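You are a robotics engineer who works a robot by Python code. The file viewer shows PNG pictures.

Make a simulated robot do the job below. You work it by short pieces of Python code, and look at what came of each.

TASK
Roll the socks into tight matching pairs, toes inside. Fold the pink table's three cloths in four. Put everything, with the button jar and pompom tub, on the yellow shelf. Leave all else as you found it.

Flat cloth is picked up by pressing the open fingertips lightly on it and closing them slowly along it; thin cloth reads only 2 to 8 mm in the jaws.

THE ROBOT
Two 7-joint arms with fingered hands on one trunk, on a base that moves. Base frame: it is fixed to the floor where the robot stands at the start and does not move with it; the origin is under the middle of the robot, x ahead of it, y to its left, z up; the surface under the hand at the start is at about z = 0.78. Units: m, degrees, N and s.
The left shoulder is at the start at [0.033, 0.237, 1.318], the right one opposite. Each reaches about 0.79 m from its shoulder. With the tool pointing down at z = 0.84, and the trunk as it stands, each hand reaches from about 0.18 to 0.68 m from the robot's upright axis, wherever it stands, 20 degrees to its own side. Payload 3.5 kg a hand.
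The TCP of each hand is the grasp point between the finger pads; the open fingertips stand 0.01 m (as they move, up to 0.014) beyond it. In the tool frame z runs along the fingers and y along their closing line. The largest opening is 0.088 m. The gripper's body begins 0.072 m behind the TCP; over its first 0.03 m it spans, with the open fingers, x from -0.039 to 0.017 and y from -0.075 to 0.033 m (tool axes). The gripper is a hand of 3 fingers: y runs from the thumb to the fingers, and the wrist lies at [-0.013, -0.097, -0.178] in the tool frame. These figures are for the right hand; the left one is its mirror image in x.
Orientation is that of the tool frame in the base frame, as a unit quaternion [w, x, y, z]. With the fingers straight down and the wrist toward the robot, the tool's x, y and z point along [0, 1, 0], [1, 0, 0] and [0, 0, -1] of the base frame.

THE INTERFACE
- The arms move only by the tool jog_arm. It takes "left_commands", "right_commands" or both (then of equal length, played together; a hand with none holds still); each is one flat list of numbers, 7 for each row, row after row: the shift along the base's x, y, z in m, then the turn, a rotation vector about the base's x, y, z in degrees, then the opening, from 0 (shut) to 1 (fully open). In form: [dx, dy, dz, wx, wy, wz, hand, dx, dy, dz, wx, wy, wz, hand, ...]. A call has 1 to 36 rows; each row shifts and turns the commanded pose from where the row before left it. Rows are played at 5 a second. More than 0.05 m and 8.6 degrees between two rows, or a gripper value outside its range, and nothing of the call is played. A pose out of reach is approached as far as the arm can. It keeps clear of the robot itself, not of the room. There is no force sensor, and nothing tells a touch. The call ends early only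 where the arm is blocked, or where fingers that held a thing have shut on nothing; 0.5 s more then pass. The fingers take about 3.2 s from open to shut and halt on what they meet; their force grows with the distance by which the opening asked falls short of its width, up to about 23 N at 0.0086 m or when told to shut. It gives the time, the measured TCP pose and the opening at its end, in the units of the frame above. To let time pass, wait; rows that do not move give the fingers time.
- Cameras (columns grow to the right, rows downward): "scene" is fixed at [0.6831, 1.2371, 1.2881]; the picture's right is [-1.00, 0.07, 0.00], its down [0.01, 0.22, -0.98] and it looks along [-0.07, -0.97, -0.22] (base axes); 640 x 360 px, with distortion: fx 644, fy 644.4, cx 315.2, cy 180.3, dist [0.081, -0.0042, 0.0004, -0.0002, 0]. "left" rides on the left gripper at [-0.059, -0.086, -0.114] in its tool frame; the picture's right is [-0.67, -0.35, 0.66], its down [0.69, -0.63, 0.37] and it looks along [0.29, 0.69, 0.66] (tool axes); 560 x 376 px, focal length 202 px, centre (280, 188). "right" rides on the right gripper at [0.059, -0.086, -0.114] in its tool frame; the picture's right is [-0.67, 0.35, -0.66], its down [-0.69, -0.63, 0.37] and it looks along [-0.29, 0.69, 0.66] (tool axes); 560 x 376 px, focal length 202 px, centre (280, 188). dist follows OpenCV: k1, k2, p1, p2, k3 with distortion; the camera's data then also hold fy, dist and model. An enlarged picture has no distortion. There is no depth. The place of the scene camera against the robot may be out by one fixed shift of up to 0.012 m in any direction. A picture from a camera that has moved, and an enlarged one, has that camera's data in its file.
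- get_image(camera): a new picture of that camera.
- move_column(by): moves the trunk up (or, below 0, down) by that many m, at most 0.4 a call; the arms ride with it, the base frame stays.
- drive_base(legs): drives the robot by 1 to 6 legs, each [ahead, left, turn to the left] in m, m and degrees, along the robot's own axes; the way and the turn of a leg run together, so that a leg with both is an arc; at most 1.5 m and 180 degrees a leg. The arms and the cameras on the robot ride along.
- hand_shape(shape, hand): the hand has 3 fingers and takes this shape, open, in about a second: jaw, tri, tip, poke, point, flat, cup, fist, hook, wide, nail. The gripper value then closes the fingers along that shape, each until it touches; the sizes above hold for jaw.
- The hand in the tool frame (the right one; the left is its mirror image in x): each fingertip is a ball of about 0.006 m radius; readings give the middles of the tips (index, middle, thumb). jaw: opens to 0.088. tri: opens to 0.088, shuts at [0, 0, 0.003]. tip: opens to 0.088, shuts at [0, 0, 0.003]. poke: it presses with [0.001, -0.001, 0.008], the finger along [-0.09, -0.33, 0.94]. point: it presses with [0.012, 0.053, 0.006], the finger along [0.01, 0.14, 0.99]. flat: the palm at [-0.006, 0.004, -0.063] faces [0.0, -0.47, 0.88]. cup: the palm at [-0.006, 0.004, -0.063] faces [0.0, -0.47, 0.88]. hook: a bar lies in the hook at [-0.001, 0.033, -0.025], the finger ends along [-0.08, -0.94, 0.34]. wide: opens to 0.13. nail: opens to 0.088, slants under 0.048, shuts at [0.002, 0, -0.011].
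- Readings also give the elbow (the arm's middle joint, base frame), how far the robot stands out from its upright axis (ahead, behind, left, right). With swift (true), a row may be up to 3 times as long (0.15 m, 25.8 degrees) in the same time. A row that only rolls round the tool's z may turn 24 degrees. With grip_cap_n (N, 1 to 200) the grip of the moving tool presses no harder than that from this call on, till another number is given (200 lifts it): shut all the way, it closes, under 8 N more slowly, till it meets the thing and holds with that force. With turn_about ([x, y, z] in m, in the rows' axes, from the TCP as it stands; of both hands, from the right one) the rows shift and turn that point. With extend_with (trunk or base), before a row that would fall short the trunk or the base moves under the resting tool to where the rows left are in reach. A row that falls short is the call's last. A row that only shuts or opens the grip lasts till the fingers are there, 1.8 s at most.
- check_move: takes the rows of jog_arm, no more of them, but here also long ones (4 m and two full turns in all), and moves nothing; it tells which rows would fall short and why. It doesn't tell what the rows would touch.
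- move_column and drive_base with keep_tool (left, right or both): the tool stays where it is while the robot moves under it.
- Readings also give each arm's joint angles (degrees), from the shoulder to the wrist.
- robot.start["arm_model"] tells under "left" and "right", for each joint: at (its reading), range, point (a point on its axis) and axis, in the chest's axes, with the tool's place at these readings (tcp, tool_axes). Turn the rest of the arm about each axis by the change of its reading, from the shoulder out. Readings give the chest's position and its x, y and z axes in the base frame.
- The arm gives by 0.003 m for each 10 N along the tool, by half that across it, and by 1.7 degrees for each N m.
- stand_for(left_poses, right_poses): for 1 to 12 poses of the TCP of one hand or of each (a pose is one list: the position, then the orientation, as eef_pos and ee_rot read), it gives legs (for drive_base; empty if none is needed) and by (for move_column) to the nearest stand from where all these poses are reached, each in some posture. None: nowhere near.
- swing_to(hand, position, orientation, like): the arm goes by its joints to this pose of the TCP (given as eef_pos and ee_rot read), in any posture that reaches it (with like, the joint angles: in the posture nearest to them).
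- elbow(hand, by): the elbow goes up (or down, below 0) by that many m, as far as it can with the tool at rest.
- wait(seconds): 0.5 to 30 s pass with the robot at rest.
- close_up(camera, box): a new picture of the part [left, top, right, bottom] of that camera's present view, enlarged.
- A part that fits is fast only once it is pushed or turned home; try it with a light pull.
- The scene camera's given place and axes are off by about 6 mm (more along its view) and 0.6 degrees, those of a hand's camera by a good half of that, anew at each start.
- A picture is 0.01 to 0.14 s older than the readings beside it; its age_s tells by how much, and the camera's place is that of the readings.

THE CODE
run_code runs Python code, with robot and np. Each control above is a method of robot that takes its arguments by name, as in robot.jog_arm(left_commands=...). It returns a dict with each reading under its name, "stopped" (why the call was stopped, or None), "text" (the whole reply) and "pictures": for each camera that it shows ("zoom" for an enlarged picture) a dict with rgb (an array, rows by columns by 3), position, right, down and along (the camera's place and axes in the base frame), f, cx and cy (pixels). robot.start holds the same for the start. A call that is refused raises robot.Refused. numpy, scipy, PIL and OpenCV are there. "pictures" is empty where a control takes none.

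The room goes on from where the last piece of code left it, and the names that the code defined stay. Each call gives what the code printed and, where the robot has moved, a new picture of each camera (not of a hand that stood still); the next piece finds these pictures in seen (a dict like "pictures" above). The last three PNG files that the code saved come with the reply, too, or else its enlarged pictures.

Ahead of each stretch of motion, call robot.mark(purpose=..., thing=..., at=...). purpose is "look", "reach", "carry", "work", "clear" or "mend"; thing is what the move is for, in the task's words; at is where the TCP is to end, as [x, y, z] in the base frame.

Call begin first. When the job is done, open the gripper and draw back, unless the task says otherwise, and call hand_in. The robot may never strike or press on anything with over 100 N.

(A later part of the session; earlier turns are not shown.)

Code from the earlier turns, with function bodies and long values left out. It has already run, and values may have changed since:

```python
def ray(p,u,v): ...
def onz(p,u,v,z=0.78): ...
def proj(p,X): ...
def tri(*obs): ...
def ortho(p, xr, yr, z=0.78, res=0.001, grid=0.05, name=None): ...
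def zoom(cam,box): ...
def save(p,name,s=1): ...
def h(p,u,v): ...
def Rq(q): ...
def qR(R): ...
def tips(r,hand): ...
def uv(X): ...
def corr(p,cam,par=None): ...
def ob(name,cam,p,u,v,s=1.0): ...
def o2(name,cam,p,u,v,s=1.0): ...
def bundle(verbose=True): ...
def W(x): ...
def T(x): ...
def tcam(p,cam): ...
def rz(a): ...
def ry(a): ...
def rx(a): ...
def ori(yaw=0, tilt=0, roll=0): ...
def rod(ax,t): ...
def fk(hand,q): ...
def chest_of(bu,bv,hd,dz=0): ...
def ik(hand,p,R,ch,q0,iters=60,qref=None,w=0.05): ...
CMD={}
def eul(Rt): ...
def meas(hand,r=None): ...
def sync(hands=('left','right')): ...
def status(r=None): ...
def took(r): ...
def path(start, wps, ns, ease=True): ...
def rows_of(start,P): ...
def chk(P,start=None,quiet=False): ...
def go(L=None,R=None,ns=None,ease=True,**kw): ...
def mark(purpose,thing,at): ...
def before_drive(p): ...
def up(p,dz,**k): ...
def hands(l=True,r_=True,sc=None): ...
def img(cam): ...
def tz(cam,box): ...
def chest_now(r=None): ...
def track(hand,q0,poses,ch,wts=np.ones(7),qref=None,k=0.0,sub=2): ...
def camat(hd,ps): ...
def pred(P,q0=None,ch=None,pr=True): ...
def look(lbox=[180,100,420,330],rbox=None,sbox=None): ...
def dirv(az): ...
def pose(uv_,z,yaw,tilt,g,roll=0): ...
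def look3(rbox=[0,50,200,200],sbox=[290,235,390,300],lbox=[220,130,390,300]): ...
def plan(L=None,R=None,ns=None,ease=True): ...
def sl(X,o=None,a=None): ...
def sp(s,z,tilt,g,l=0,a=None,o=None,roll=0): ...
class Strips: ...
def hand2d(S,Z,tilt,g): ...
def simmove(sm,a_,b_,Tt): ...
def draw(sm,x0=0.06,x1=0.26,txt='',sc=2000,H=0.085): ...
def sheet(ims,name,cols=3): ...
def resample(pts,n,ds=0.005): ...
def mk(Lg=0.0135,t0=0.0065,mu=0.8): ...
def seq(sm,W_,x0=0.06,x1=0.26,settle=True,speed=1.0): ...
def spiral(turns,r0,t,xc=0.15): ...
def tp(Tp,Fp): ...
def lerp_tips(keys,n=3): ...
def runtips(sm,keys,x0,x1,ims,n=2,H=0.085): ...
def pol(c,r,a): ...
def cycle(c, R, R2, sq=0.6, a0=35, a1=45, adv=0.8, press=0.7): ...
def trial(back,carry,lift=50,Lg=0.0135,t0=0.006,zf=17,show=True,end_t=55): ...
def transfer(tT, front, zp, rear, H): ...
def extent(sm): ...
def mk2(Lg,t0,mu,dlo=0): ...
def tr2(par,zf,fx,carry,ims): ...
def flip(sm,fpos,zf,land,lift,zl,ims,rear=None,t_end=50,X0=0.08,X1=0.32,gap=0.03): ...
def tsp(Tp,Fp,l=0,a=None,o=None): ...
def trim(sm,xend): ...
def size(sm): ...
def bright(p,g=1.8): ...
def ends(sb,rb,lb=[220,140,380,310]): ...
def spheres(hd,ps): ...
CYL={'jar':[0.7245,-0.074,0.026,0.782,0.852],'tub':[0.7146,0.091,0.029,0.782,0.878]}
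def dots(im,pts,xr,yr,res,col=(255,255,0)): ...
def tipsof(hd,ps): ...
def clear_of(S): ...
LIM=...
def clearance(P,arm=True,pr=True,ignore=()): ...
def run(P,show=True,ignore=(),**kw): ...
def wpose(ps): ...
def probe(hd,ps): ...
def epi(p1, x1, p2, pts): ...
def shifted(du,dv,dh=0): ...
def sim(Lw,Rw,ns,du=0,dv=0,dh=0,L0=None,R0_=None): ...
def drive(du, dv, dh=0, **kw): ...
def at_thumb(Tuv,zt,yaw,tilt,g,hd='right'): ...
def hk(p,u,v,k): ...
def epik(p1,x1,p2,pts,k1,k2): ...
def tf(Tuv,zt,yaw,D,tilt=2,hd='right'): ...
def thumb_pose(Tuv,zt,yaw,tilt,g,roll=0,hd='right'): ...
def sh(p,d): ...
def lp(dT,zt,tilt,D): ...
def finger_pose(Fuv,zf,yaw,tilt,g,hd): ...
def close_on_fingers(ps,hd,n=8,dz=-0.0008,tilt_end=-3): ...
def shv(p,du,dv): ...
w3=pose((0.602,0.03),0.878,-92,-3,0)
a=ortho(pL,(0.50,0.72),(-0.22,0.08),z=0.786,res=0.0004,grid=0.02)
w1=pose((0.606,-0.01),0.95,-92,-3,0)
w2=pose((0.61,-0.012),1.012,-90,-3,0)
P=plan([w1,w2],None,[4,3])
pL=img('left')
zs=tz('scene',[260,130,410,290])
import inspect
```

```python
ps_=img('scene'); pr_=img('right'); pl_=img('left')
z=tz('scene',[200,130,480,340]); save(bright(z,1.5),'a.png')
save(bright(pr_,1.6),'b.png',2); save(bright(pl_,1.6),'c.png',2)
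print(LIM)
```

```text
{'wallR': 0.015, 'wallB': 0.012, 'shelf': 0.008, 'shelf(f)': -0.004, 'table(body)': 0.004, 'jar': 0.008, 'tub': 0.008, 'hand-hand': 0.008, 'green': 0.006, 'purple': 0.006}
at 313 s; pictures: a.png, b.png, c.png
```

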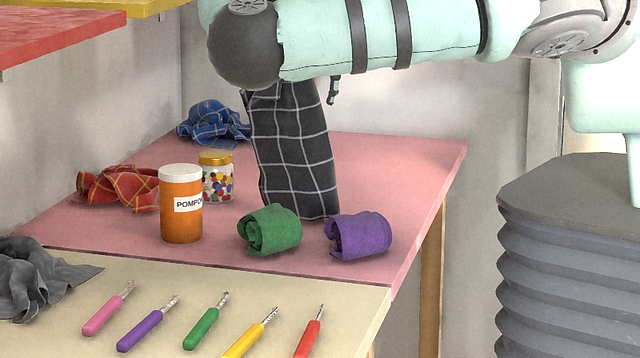

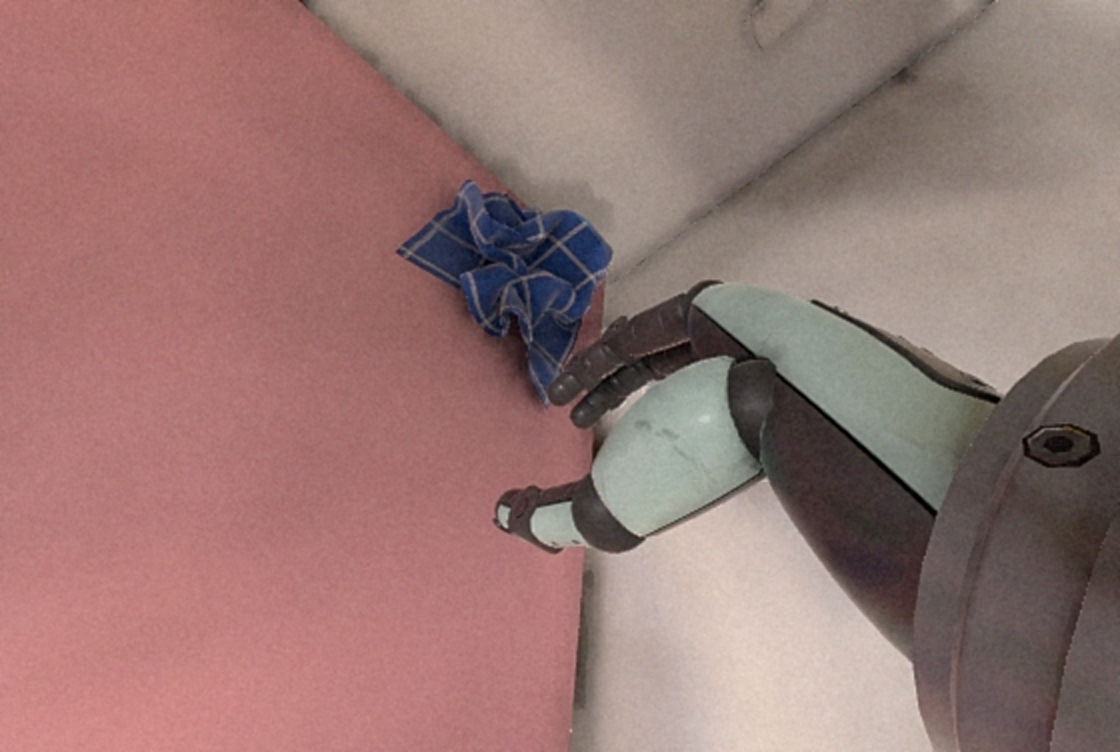

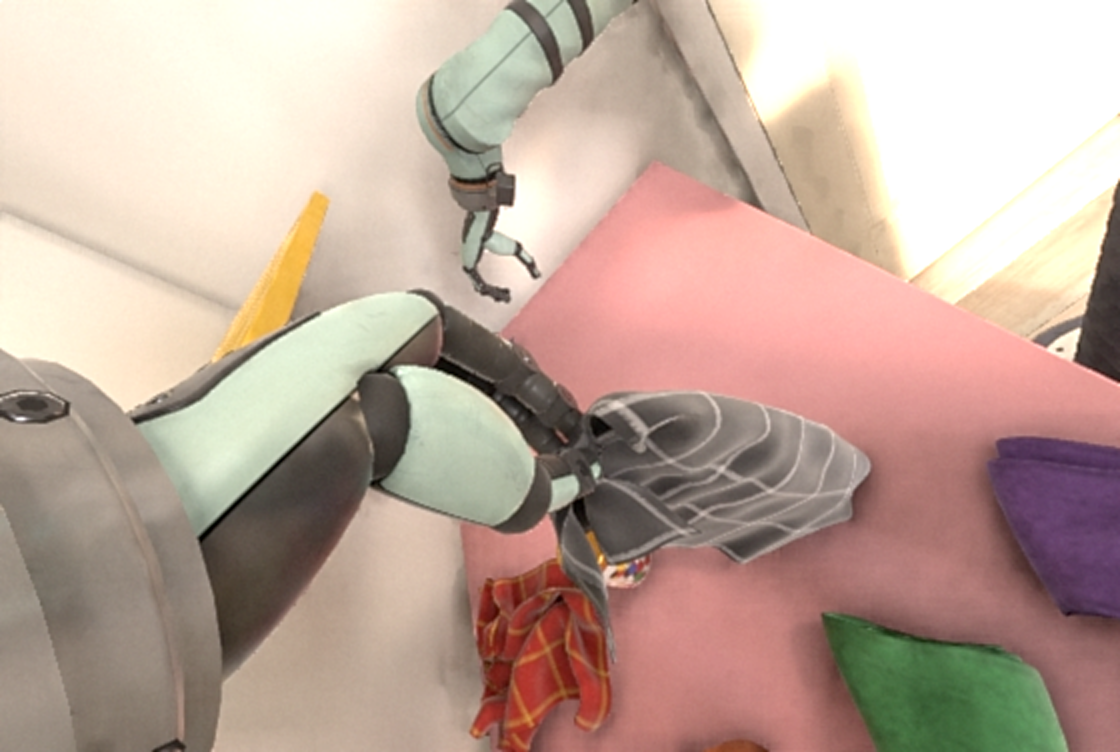

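```python
zs=tz('scene',[300,230,400,286]); save(bright(zs,1.8),'a.png')
zl=tz('left',[290,180,450,290]); save(bright(zl,1.4),'b.png')
print(zs['rgb'].shape,zl['rgb'].shape)
print(tri((z,338,215),h(pl_,868,462)))
print(tri((z,270,218),h(pl_,850,520)),tri((z,270,218),h(pl_,740,562)),tri((z,262,200),h(pl_,740,562)))
```

```text
(358, 640, 3) (376, 560, 3)
(array([ 0.5318, -0.0236,  0.7933]), [0.0014, 0.0014])
(array([0.5918, 0.0064, 0.7945]), [0.0262, 0.0262]) (array([ 0.6369, -0.0224,  0.7815]), [0.009, 0.009]) (array([ 0.6376, -0.0135,  0.8089]), [0.001, 0.001])
at 313 s; pictures: a.png, b.png
```

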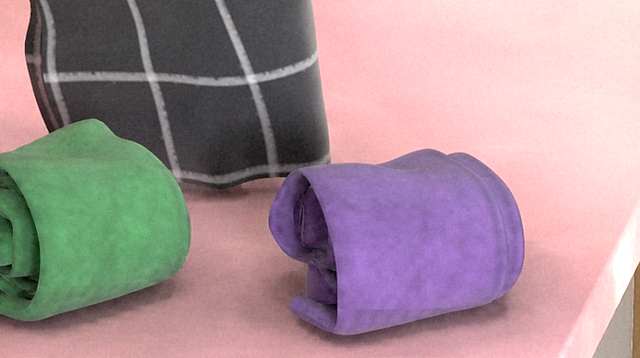

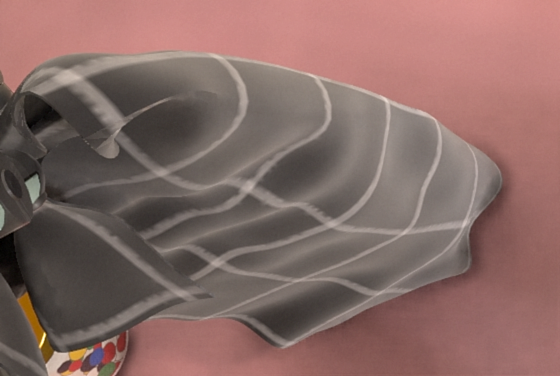

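```python
c=CMD['left'].copy()
Lw=[up(c,0,u=0.628,v=0.008,z=1.011),up(c,0,u=0.63,v=0.002,z=0.998),up(c,0,u=0.626,v=-0.03,z=0.978),up(c,0,u=0.62,v=-0.095,z=0.92),up(c,0,u=0.617,v=-0.165,z=0.855)]
P=plan(L=Lw,ns=[3,2,2,3,4]); clearance(P); print(chk(P,quiet=True))
mark('work','black cloth',Lw[-1]); run(P)
z=tz('scene',[260,180,440,281]); save(bright(z,1.7),'a.png'); pl_=img('left'); save(bright(pl_,1.5),'b.png',2)
```

```text
left clear {'shelf': (0.039, 8)} elbow end [0.53 0.21 1.01] q [ 67.  29. -51.  79.  92. -69.   1.] ikerr 0.0
every row is in reach
t 316.8 base [0.0967 0.0391] -20.5 chest [0.1197 0.0319 1.1326] trunk [-0.211, 0.244]
  left [ 0.6177 -0.1655  0.8541] [-90.   -2.9  -0.2] err mm [ 0.7 -0.5 -0.9] gap 0.0097 elbow [0.527 0.211 1.01 ] q [67.0, 29.8, -51.1, 80.0, 92.4, -68.3, 0.7]
  right [ 0.6594 -0.4101  0.8656] [-16.1  -4.    0.3] err mm [-0.6 -0.1  0.6] gap 0.0383 elbow [ 0.263 -0.417  1.003] q [58.5, 39.8, -33.2, 74.1, 59.1, -75.1, 50.0]
at 317 s; pictures: scene, left, a.png, b.png
```

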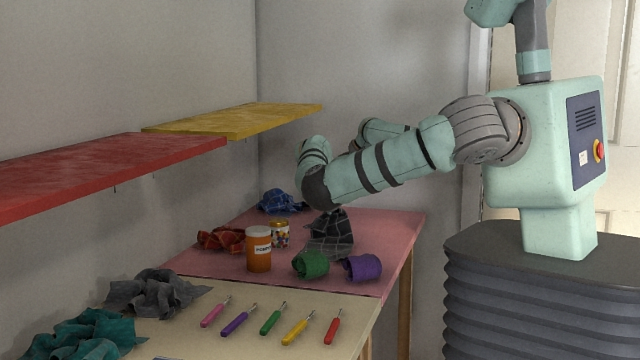

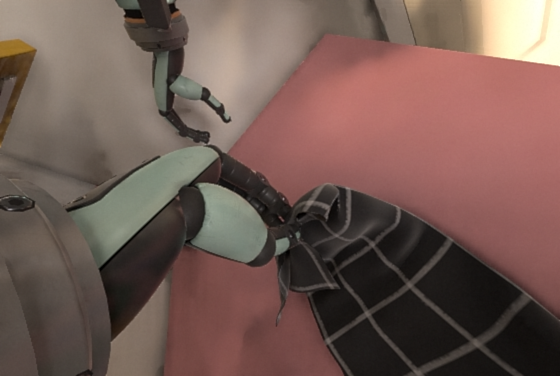

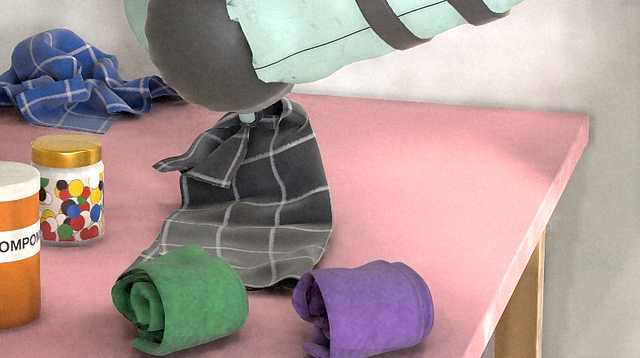

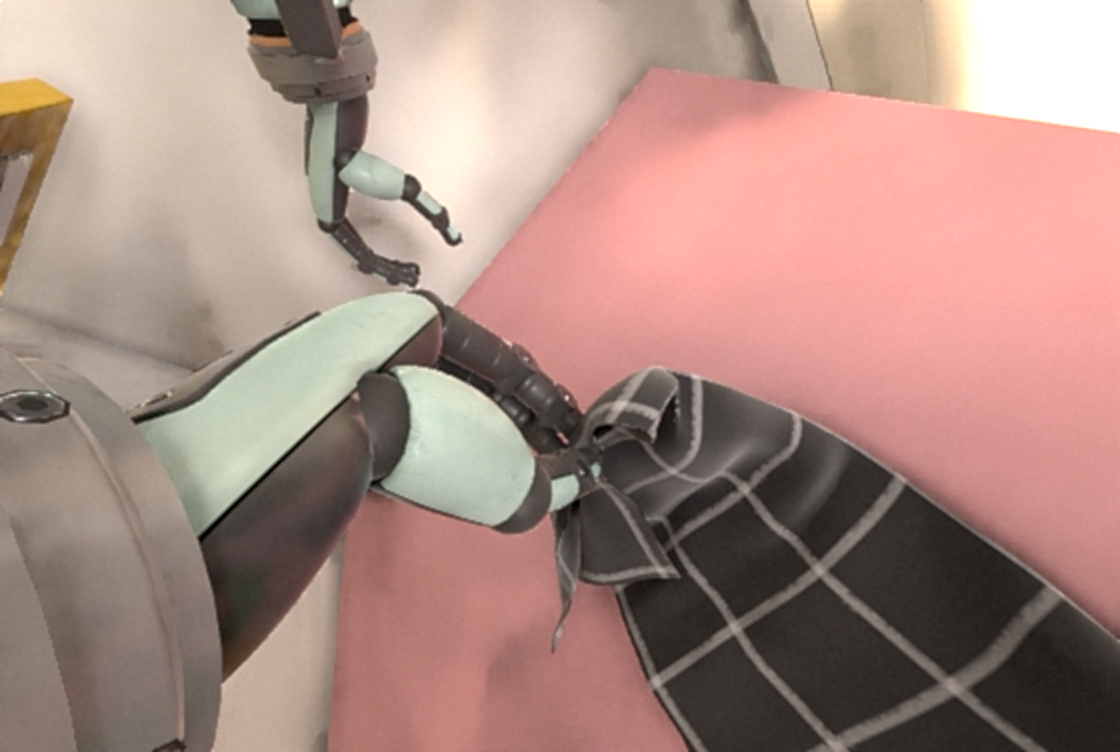

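```python
for q in [(900,478),(820,570),(738,630),(657,685),(1058,593),(953,688),(835,748),(795,413),(742,485),(672,540)]:
    print(q,onz(*h(pl_,*q),0.786).round(3))
zz=tz('scene',[285,200,375,270]); save(bright(zz,2.0),'a.png'); print(zz['rgb'].shape)
im=ortho(pl_,(0.5,0.74),(-0.25,0.05),z=0.786,res=0.0004,grid=0.02); save(bright(im,1.5),'b.png')
```

```text
(900, 478) [ 0.548 -0.122  0.786]
(820, 570) [ 0.588 -0.113  0.786]
(738, 630) [ 0.625 -0.111  0.786]
(657, 685) [ 0.666 -0.11   0.786]
(1058, 593) [ 0.544 -0.081  0.786]
(953, 688) [ 0.58  -0.075  0.786]
(835, 748) [ 0.618 -0.074  0.786]
(795, 413) [ 0.555 -0.161  0.786]
(742, 485) [ 0.591 -0.151  0.786]
(672, 540) [ 0.63  -0.151  0.786]
(358, 640, 3)
at 317 s; pictures: a.png, b.png
```

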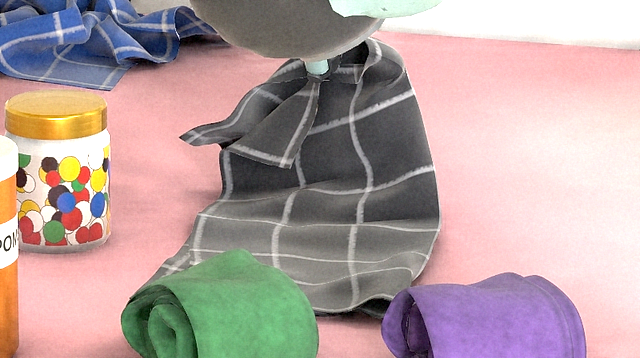

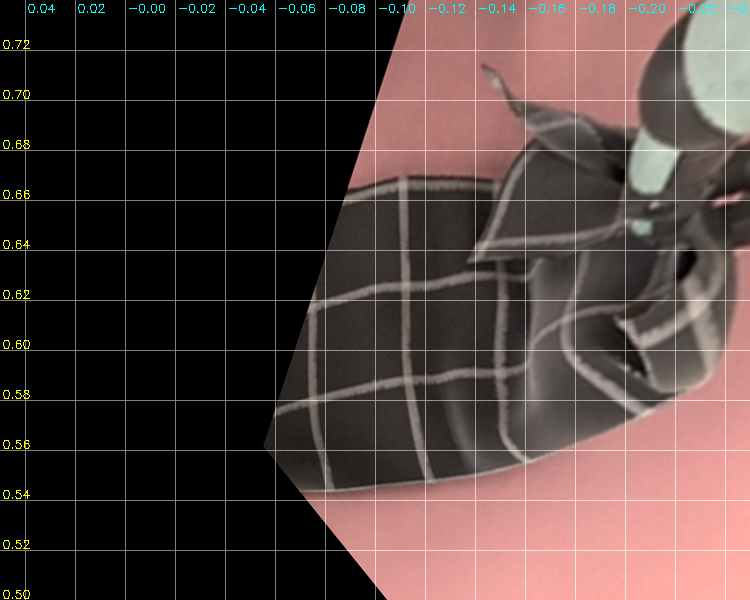

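```python
zl=tz('left',[265,165,375,300]); save(bright(zl,2.0),'a.png',2); print(zl['rgb'].shape)
zz=tz('scene',[310,200,360,235]); save(bright(zz,2.4),'b.png',1.5); print(zz['rgb'].shape)
```

```text
(376, 560, 3)
(358, 640, 3)
at 317 s; pictures: a.png, b.png
```

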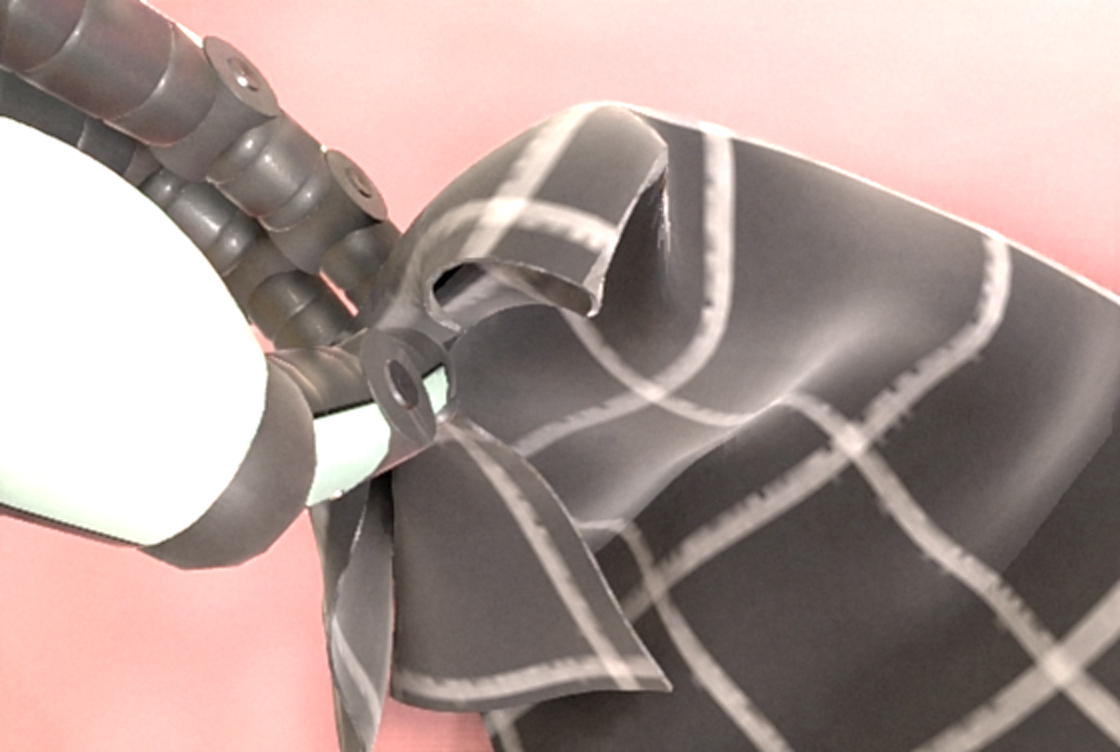

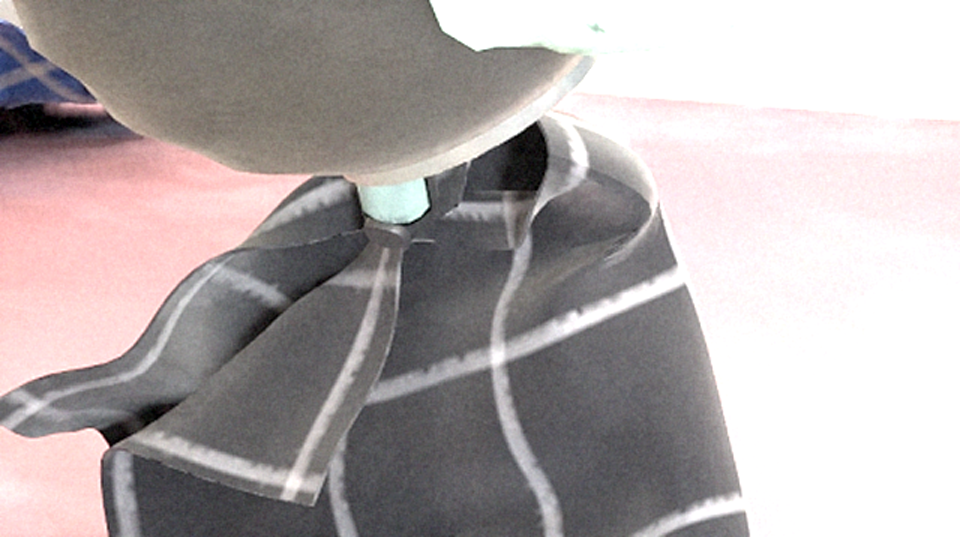

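```python
c=CMD['left'].copy()
Lw=[up(c,0,u=0.612,v=-0.12,z=0.853),up(c,0,u=0.606,v=-0.07,z=0.845),up(c,0,u=0.602,v=-0.036,z=0.828),up(c,0,u=0.601,v=-0.026,z=0.815)]
P=plan(L=Lw,ns=[3,3,2,2]); clearance(P); print(chk(P,quiet=True))
mark('work','black cloth',Lw[-1]); run(P)
z=tz('scene',[270,205,390,295]); save(bright(z,1.9),'a.png',1.5); pl_=img('left'); save(bright(pl_,1.5),'b.png',2)
im=ortho(pl_,(0.5,0.74),(-0.2,0.1),z=0.79,res=0.0004,grid=0.02); save(bright(im,1.5),'c.png')
```

```text
left clear {'green': (0.032, 9)} elbow end [0.5  0.34 0.99] q [ 49.  49. -47. 101.  94. -64.  -6.] ikerr 0.0
every row is in reach
t 319.4 base [0.0967 0.0391] -20.5 chest [0.1195 0.0327 1.1326] trunk [-0.211, 0.244]
  left [ 0.6013 -0.0262  0.8142] [-90.   -2.9  -0.2] err mm [ 0.3 -0.2 -0.8] gap 0.0097 elbow [0.496 0.345 0.991] q [49.2, 49.7, -46.6, 100.8, 94.2, -64.1, -5.5]
  right [ 0.6596 -0.4096  0.8657] [-16.1  -4.    0.3] err mm [-0.4  0.4  0.7] gap 0.0383 elbow [ 0.264 -0.416  1.003] q [58.6, 39.7, -33.2, 74.0, 59.1, -75.0, 49.9]
at 319 s; pictures: scene, left, a.png, b.png, c.png
```

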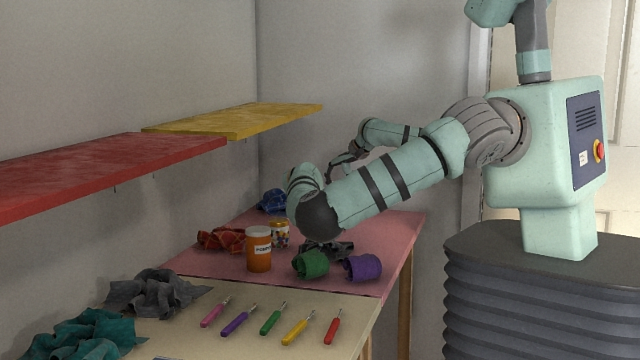

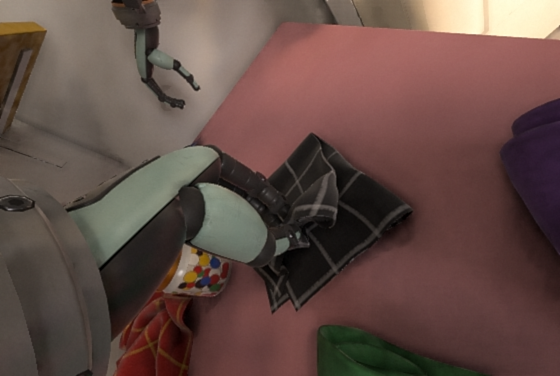

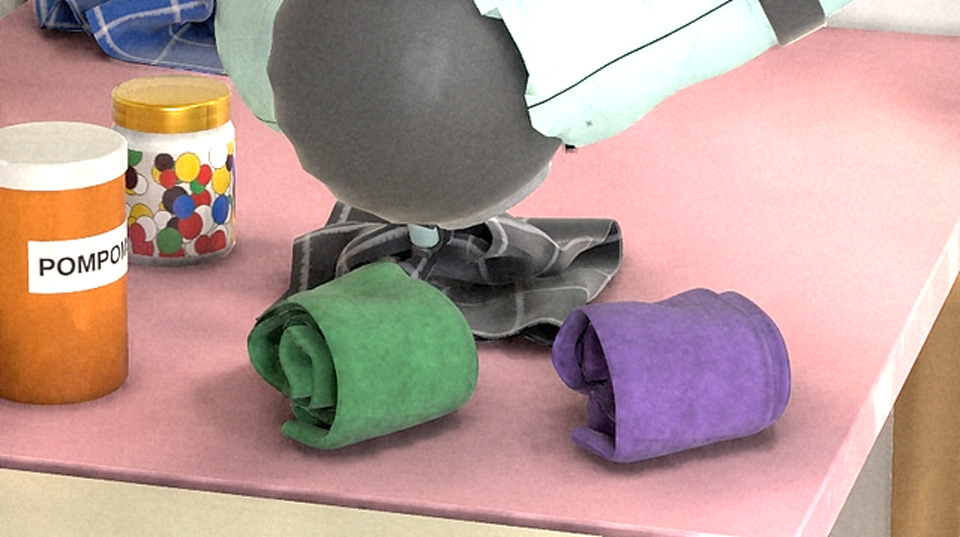

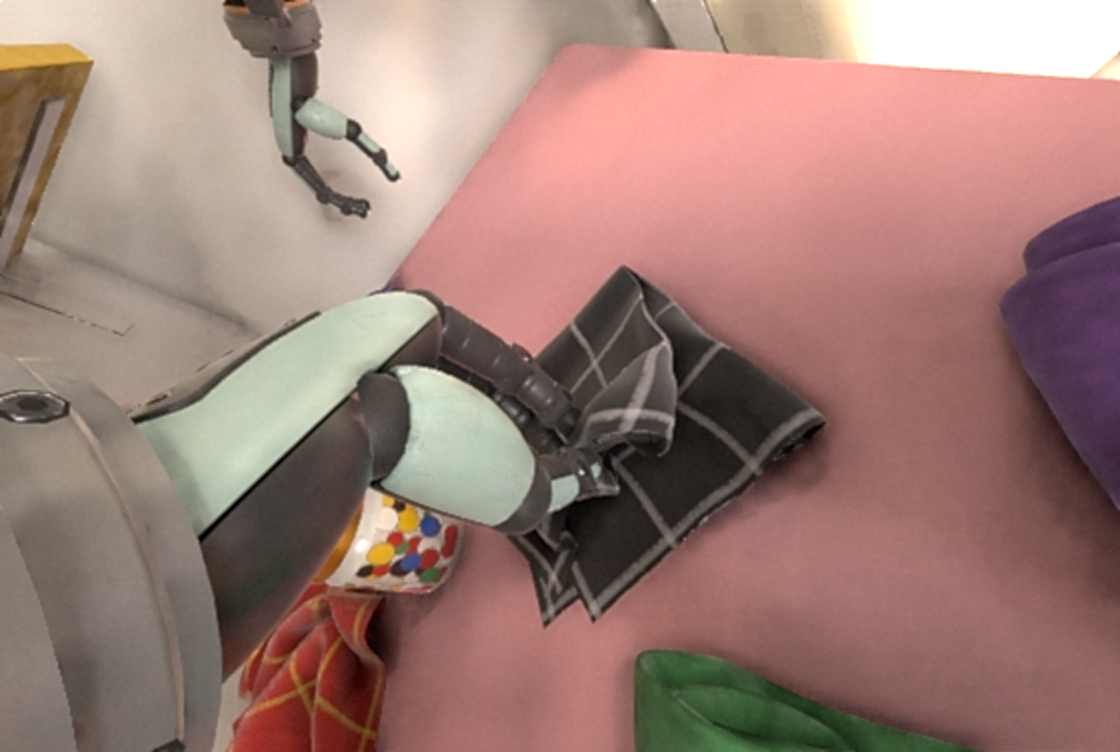

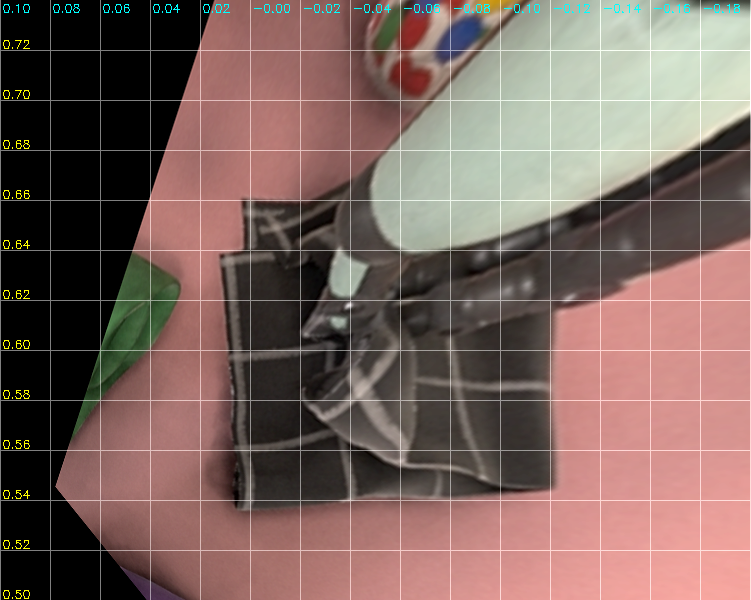

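```python
zl=tz('left',[235,150,385,325]); save(bright(zl,2.2),'a.png',2); print(zl['rgb'].shape)
zz=tz('scene',[298,232,358,266]); save(bright(zz,2.4),'b.png',1.5); print(zz['rgb'].shape)
pr_=img('right'); print(proj(pr_,[[0.6,-0.06,0.79]]))
```

```text
(376, 560, 3)
(358, 640, 3)
[[-10000.       2020.1099]]
at 319 s; pictures: a.png, b.png
```

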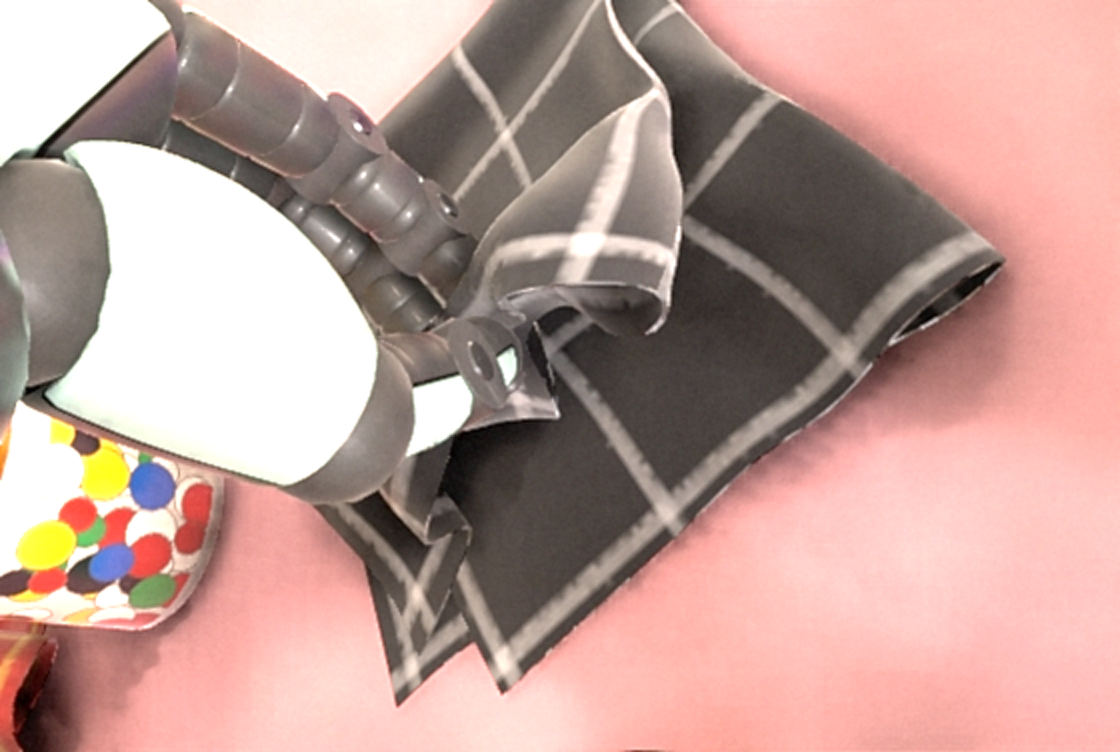

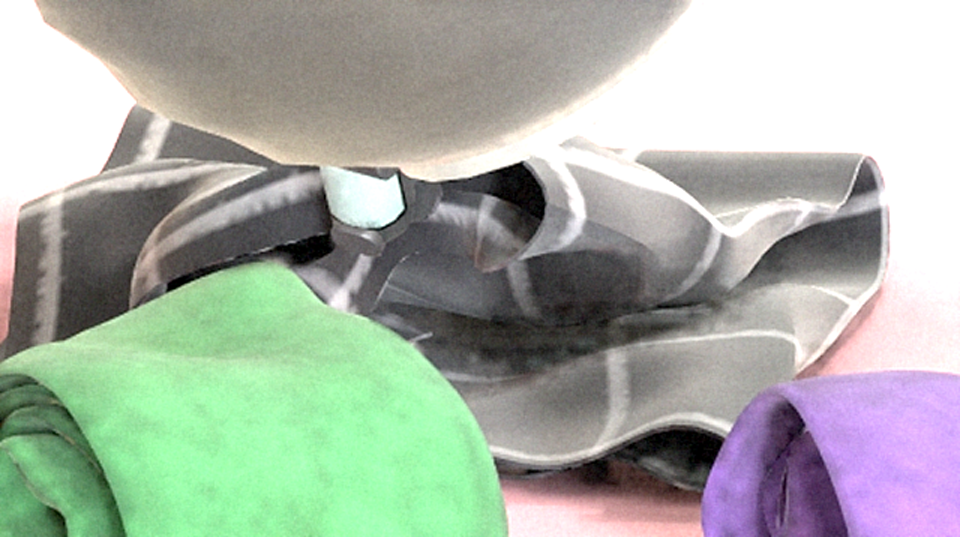

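```python
c=CMD['left'].copy()
Lw=[up(c,0,u=0.606,v=-0.024,z=0.836,tilt=14)]
P=plan(L=Lw,ns=[4]); clearance(P); print(chk(P,quiet=True))
mark('work','black cloth',Lw[-1]); run(P)
zl=tz('left',[235,130,415,325]); save(bright(zl,2.2),'a.png',2); print(zl['rgb'].shape)
zz=tz('scene',[298,225,358,266]); save(bright(zz,2.4),'b.png',1.5); print(zz['rgb'].shape)
```

```text
left clear {'green': (0.037, 0)} elbow end [0.53 0.3  1.03] q [ 64.  47. -56.  97.  99. -82.  11.] ikerr 0.0
every row is in reach
t 320.7 base [0.0967 0.0392] -20.5 chest [0.1196 0.0325 1.1326] trunk [-0.211, 0.244]
  left [ 0.6067 -0.0246  0.8353] [-90.   14.   -0.3] err mm [ 0.7 -0.6 -0.7] gap 0.0089 elbow [0.53  0.302 1.035] q [63.7, 47.7, -56.0, 97.3, 99.3, -82.0, 10.5]
  right [ 0.6595 -0.4096  0.8657] [-16.1  -4.    0.3] err mm [-0.5  0.4  0.7] gap 0.0383 elbow [ 0.264 -0.416  1.003] q [58.5, 39.8, -33.2, 74.0, 59.1, -75.1, 50.0]
(376, 560, 3)
(358, 640, 3)
at 321 s; pictures: scene, left, a.png, b.png
```

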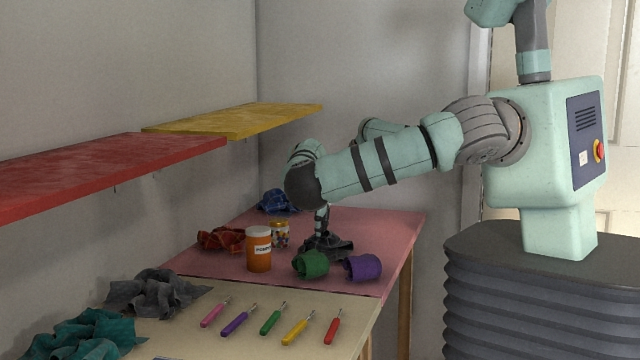

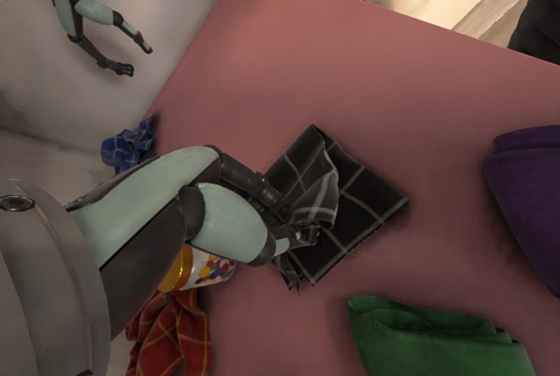

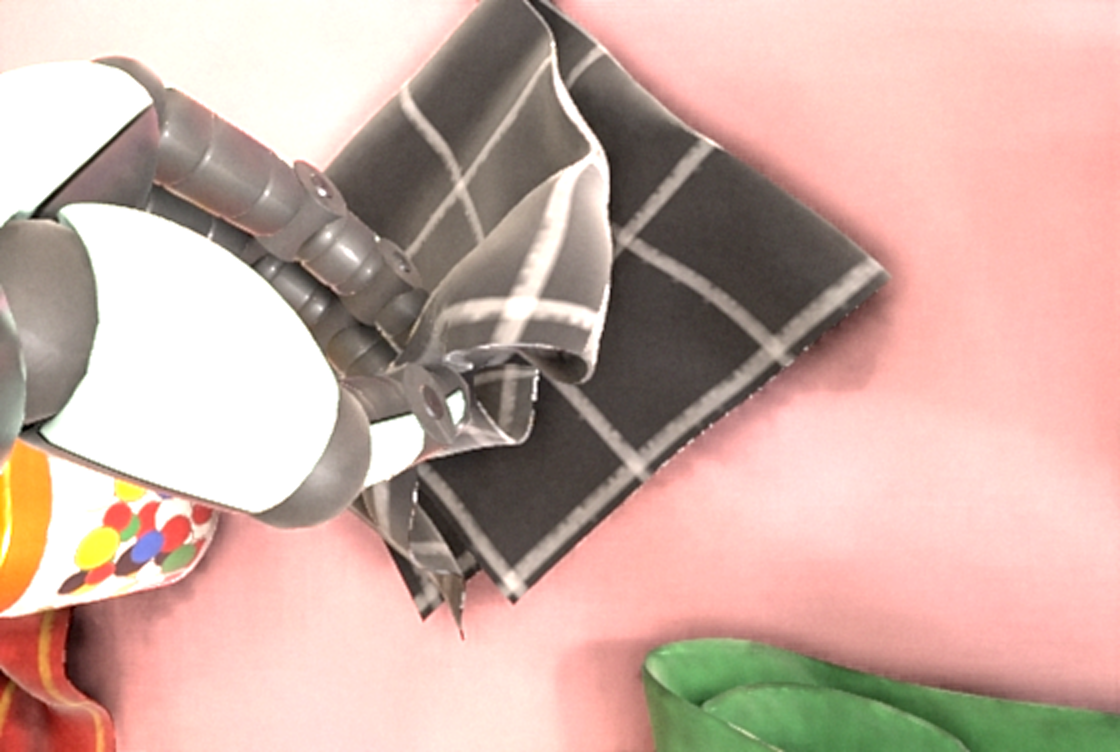

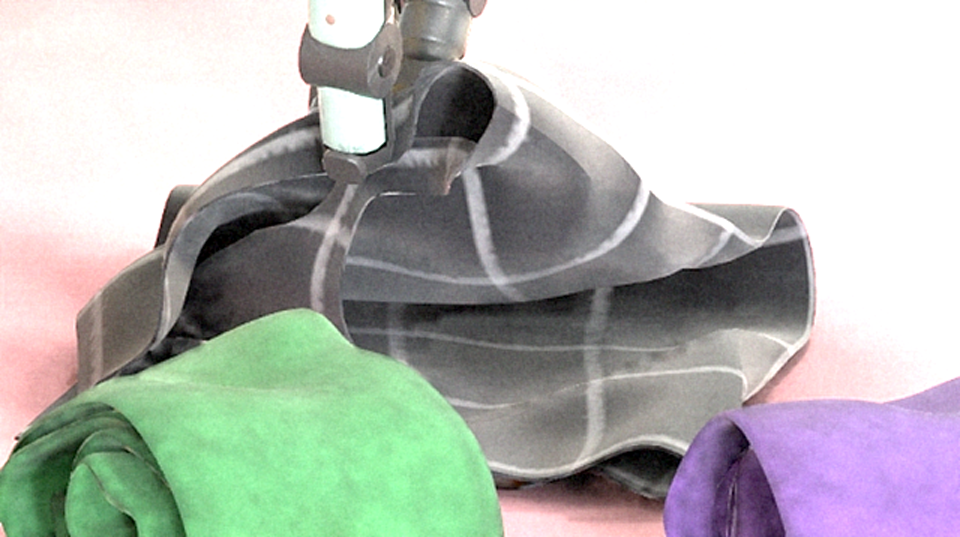

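```python
c=CMD['left'].copy()
Lw=[up(c,0,u=0.615,v=-0.036,z=0.853,tilt=14,yaw=-96),up(c,0,u=0.626,v=-0.04,z=0.86,tilt=14,yaw=-102)]
P=plan(L=Lw,ns=[2,2]); clearance(P); print(chk(P,quiet=True))
mark('work','black cloth',Lw[-1]); run(P)
zl=tz('left',[235,130,415,325]); save(bright(zl,2.2),'a.png',2); print(zl['rgb'].shape)
zz=tz('scene',[295,218,360,266]); save(bright(zz,2.4),'b.png',1.5); print(zz['rgb'].shape)
```

```text
left clear {'shelf': (0.028, 3)} elbow end [0.54 0.27 1.05] q [ 69.  44. -55.  88. 109. -88.  -4.] ikerr 0.0
every row is in reach
t 321.9 base [0.0967 0.0392] -20.5 chest [0.1198 0.0323 1.1326] trunk [-0.211, 0.244]
  left [ 0.6267 -0.0406  0.8595] [-102.    13.9   -0.2] err mm [ 0.7 -0.6 -0.5] gap 0.0089 elbow [0.54  0.275 1.047] q [68.6, 44.3, -54.8, 88.7, 108.9, -87.6, -3.8]
  right [ 0.6596 -0.4098  0.8656] [-16.1  -4.    0.3] err mm [-0.4  0.2  0.6] gap 0.0383 elbow [ 0.264 -0.416  1.003] q [58.5, 39.8, -33.2, 74.1, 59.1, -75.1, 50.0]
(376, 560, 3)
(358, 640, 3)
at 322 s; pictures: scene, left, a.png, b.png
```

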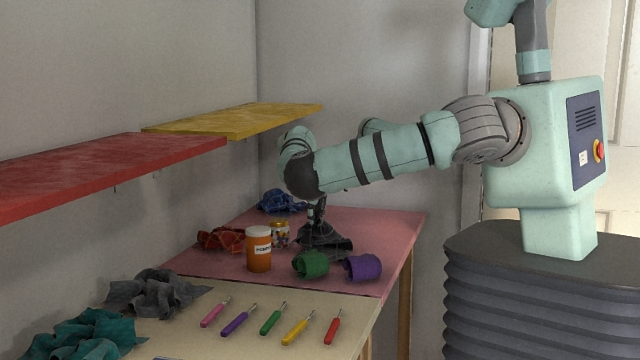

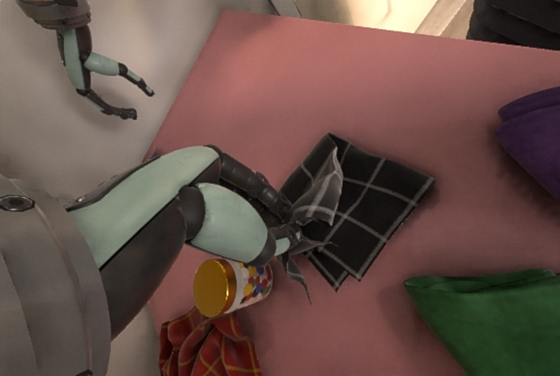

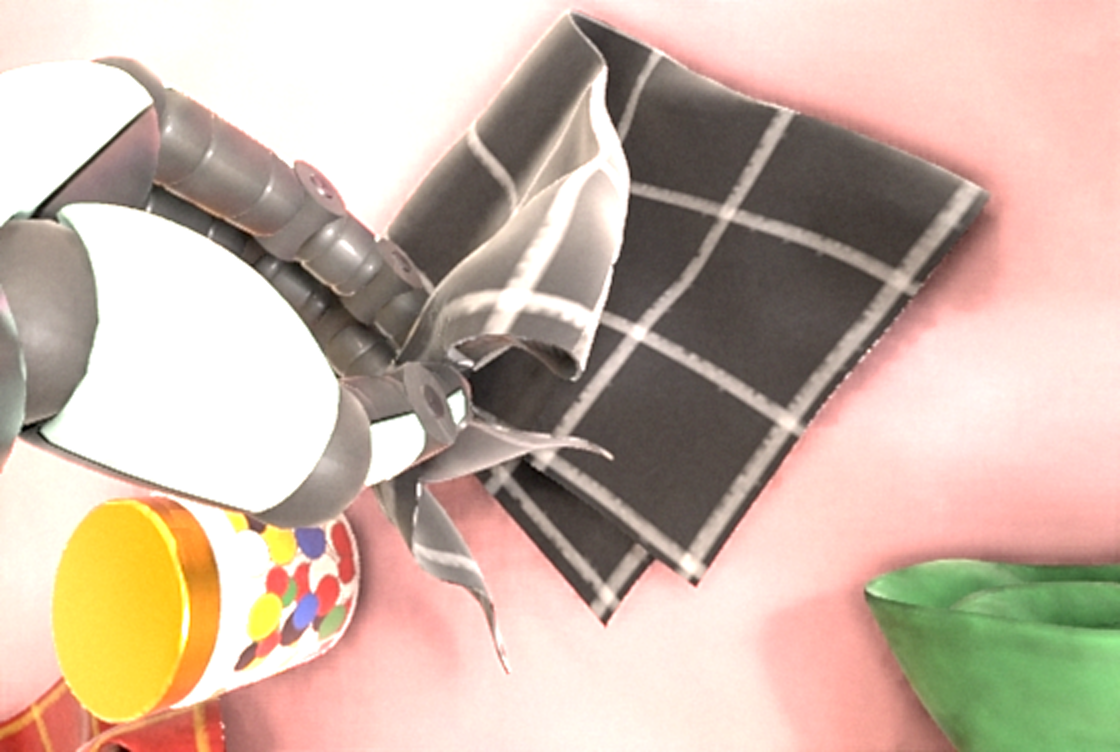

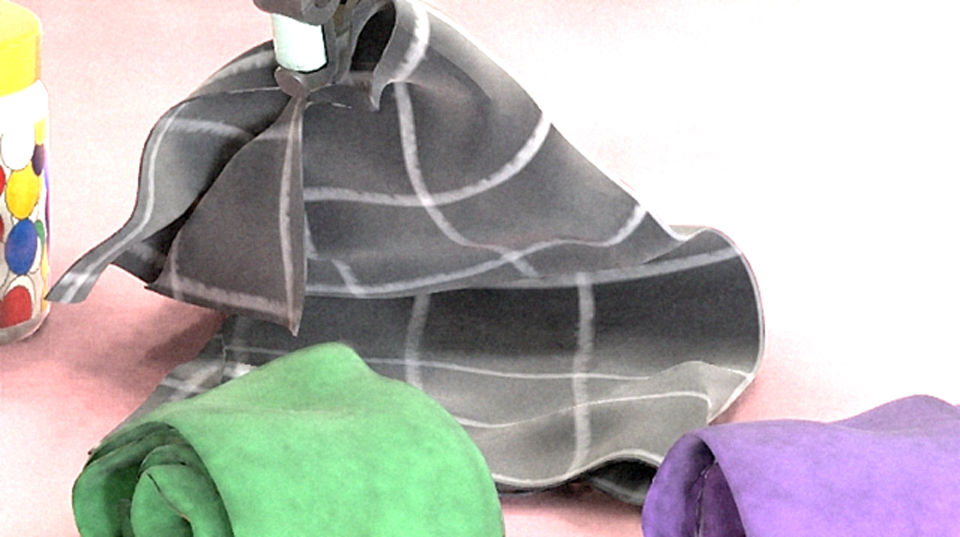

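```python
print('inner',tri(hk(zz,297,335,1.5),hk(zl,612,457,2)))
print('outer',tri(hk(zz,50,300,1.5),hk(zl,508,672,2)))
print('foldside',tri(hk(zz,374,108,1.5),hk(zl,578,378,2)))
for q in [(697,585),(606,625),(988,197),(572,10)]: print(q,onz(*hk(zl,*q,2),0.785).round(3))
```

```text
inner (array([ 0.6266, -0.0184,  0.8059]), [0.0016, 0.0016])
outer (array([ 0.677 , -0.0058,  0.8133]), [0.001, 0.001])
foldside (array([ 0.6088, -0.0194,  0.857 ]), [0.0005, 0.0005])
(697, 585) [0.642 0.009 0.785]
(606, 625) [0.665 0.    0.785]
(988, 197) [0.537 0.004 0.785]
(572, 10) [ 0.542 -0.108  0.785]
at 322 s; pictures: none, as the robot has not moved
```

```python
c=CMD['left'].copy()
Lw=[up(c,0,u=0.636,v=-0.024,z=0.842,tilt=14,yaw=-102),up(c,0,u=0.614,v=-0.031,z=0.826,tilt=9,yaw=-97),up(c,0,u=0.601,v=-0.032,z=0.808,tilt=2,yaw=-91),up(c,0,u=0.599,v=-0.031,z=0.799,tilt=-2,yaw=-89)]
P=plan(L=Lw,ns=[3,3,2,2]); clearance(P); print(chk(P,quiet=True))
mark('work','black cloth',Lw[-1]); run(P)
zl=tz('left',[215,110,435,340]); save(bright(zl,2.2),'a.png',2); print(zl['rgb'].shape)
zz=tz('scene',[295,225,360,266]); save(bright(zz,2.4),'b.png',1.5); print(zz['rgb'].shape)
pl_=img('left'); im=ortho(pl_,(0.5,0.74),(-0.2,0.1),z=0.79,res=0.0004,grid=0.02); save(bright(im,1.5),'c.png')
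```

```text
left clear {'green': (0.031, 9), 'shelf': (0.024, 1)} elbow end [0.5  0.34 0.98] q [ 49.  47. -48.  99.  91. -64.  -4.] ikerr 0.0
every row is in reach
t 325.4 base [0.0967 0.0391] -20.5 chest [0.1192 0.0328 1.1335] trunk [-0.211, 0.244]
  left [ 0.5998 -0.0313  0.7983] [-89.  -2.  -0.] err mm [ 0.8 -0.3 -0.7] gap 0.0089 elbow [0.492 0.337 0.98 ] q [48.0, 47.0, -46.6, 99.2, 90.8, -64.6, -4.5]
  right [ 0.6596 -0.4096  0.8657] [-16.1  -4.    0.3] err mm [-0.4  0.4  0.7] gap 0.0383 elbow [ 0.264 -0.416  1.003] q [58.5, 39.6, -33.3, 73.8, 59.0, -74.8, 49.8]
(376, 560, 3)
(358, 640, 3)
at 325 s; pictures: scene, left, a.png, b.png, c.png
```

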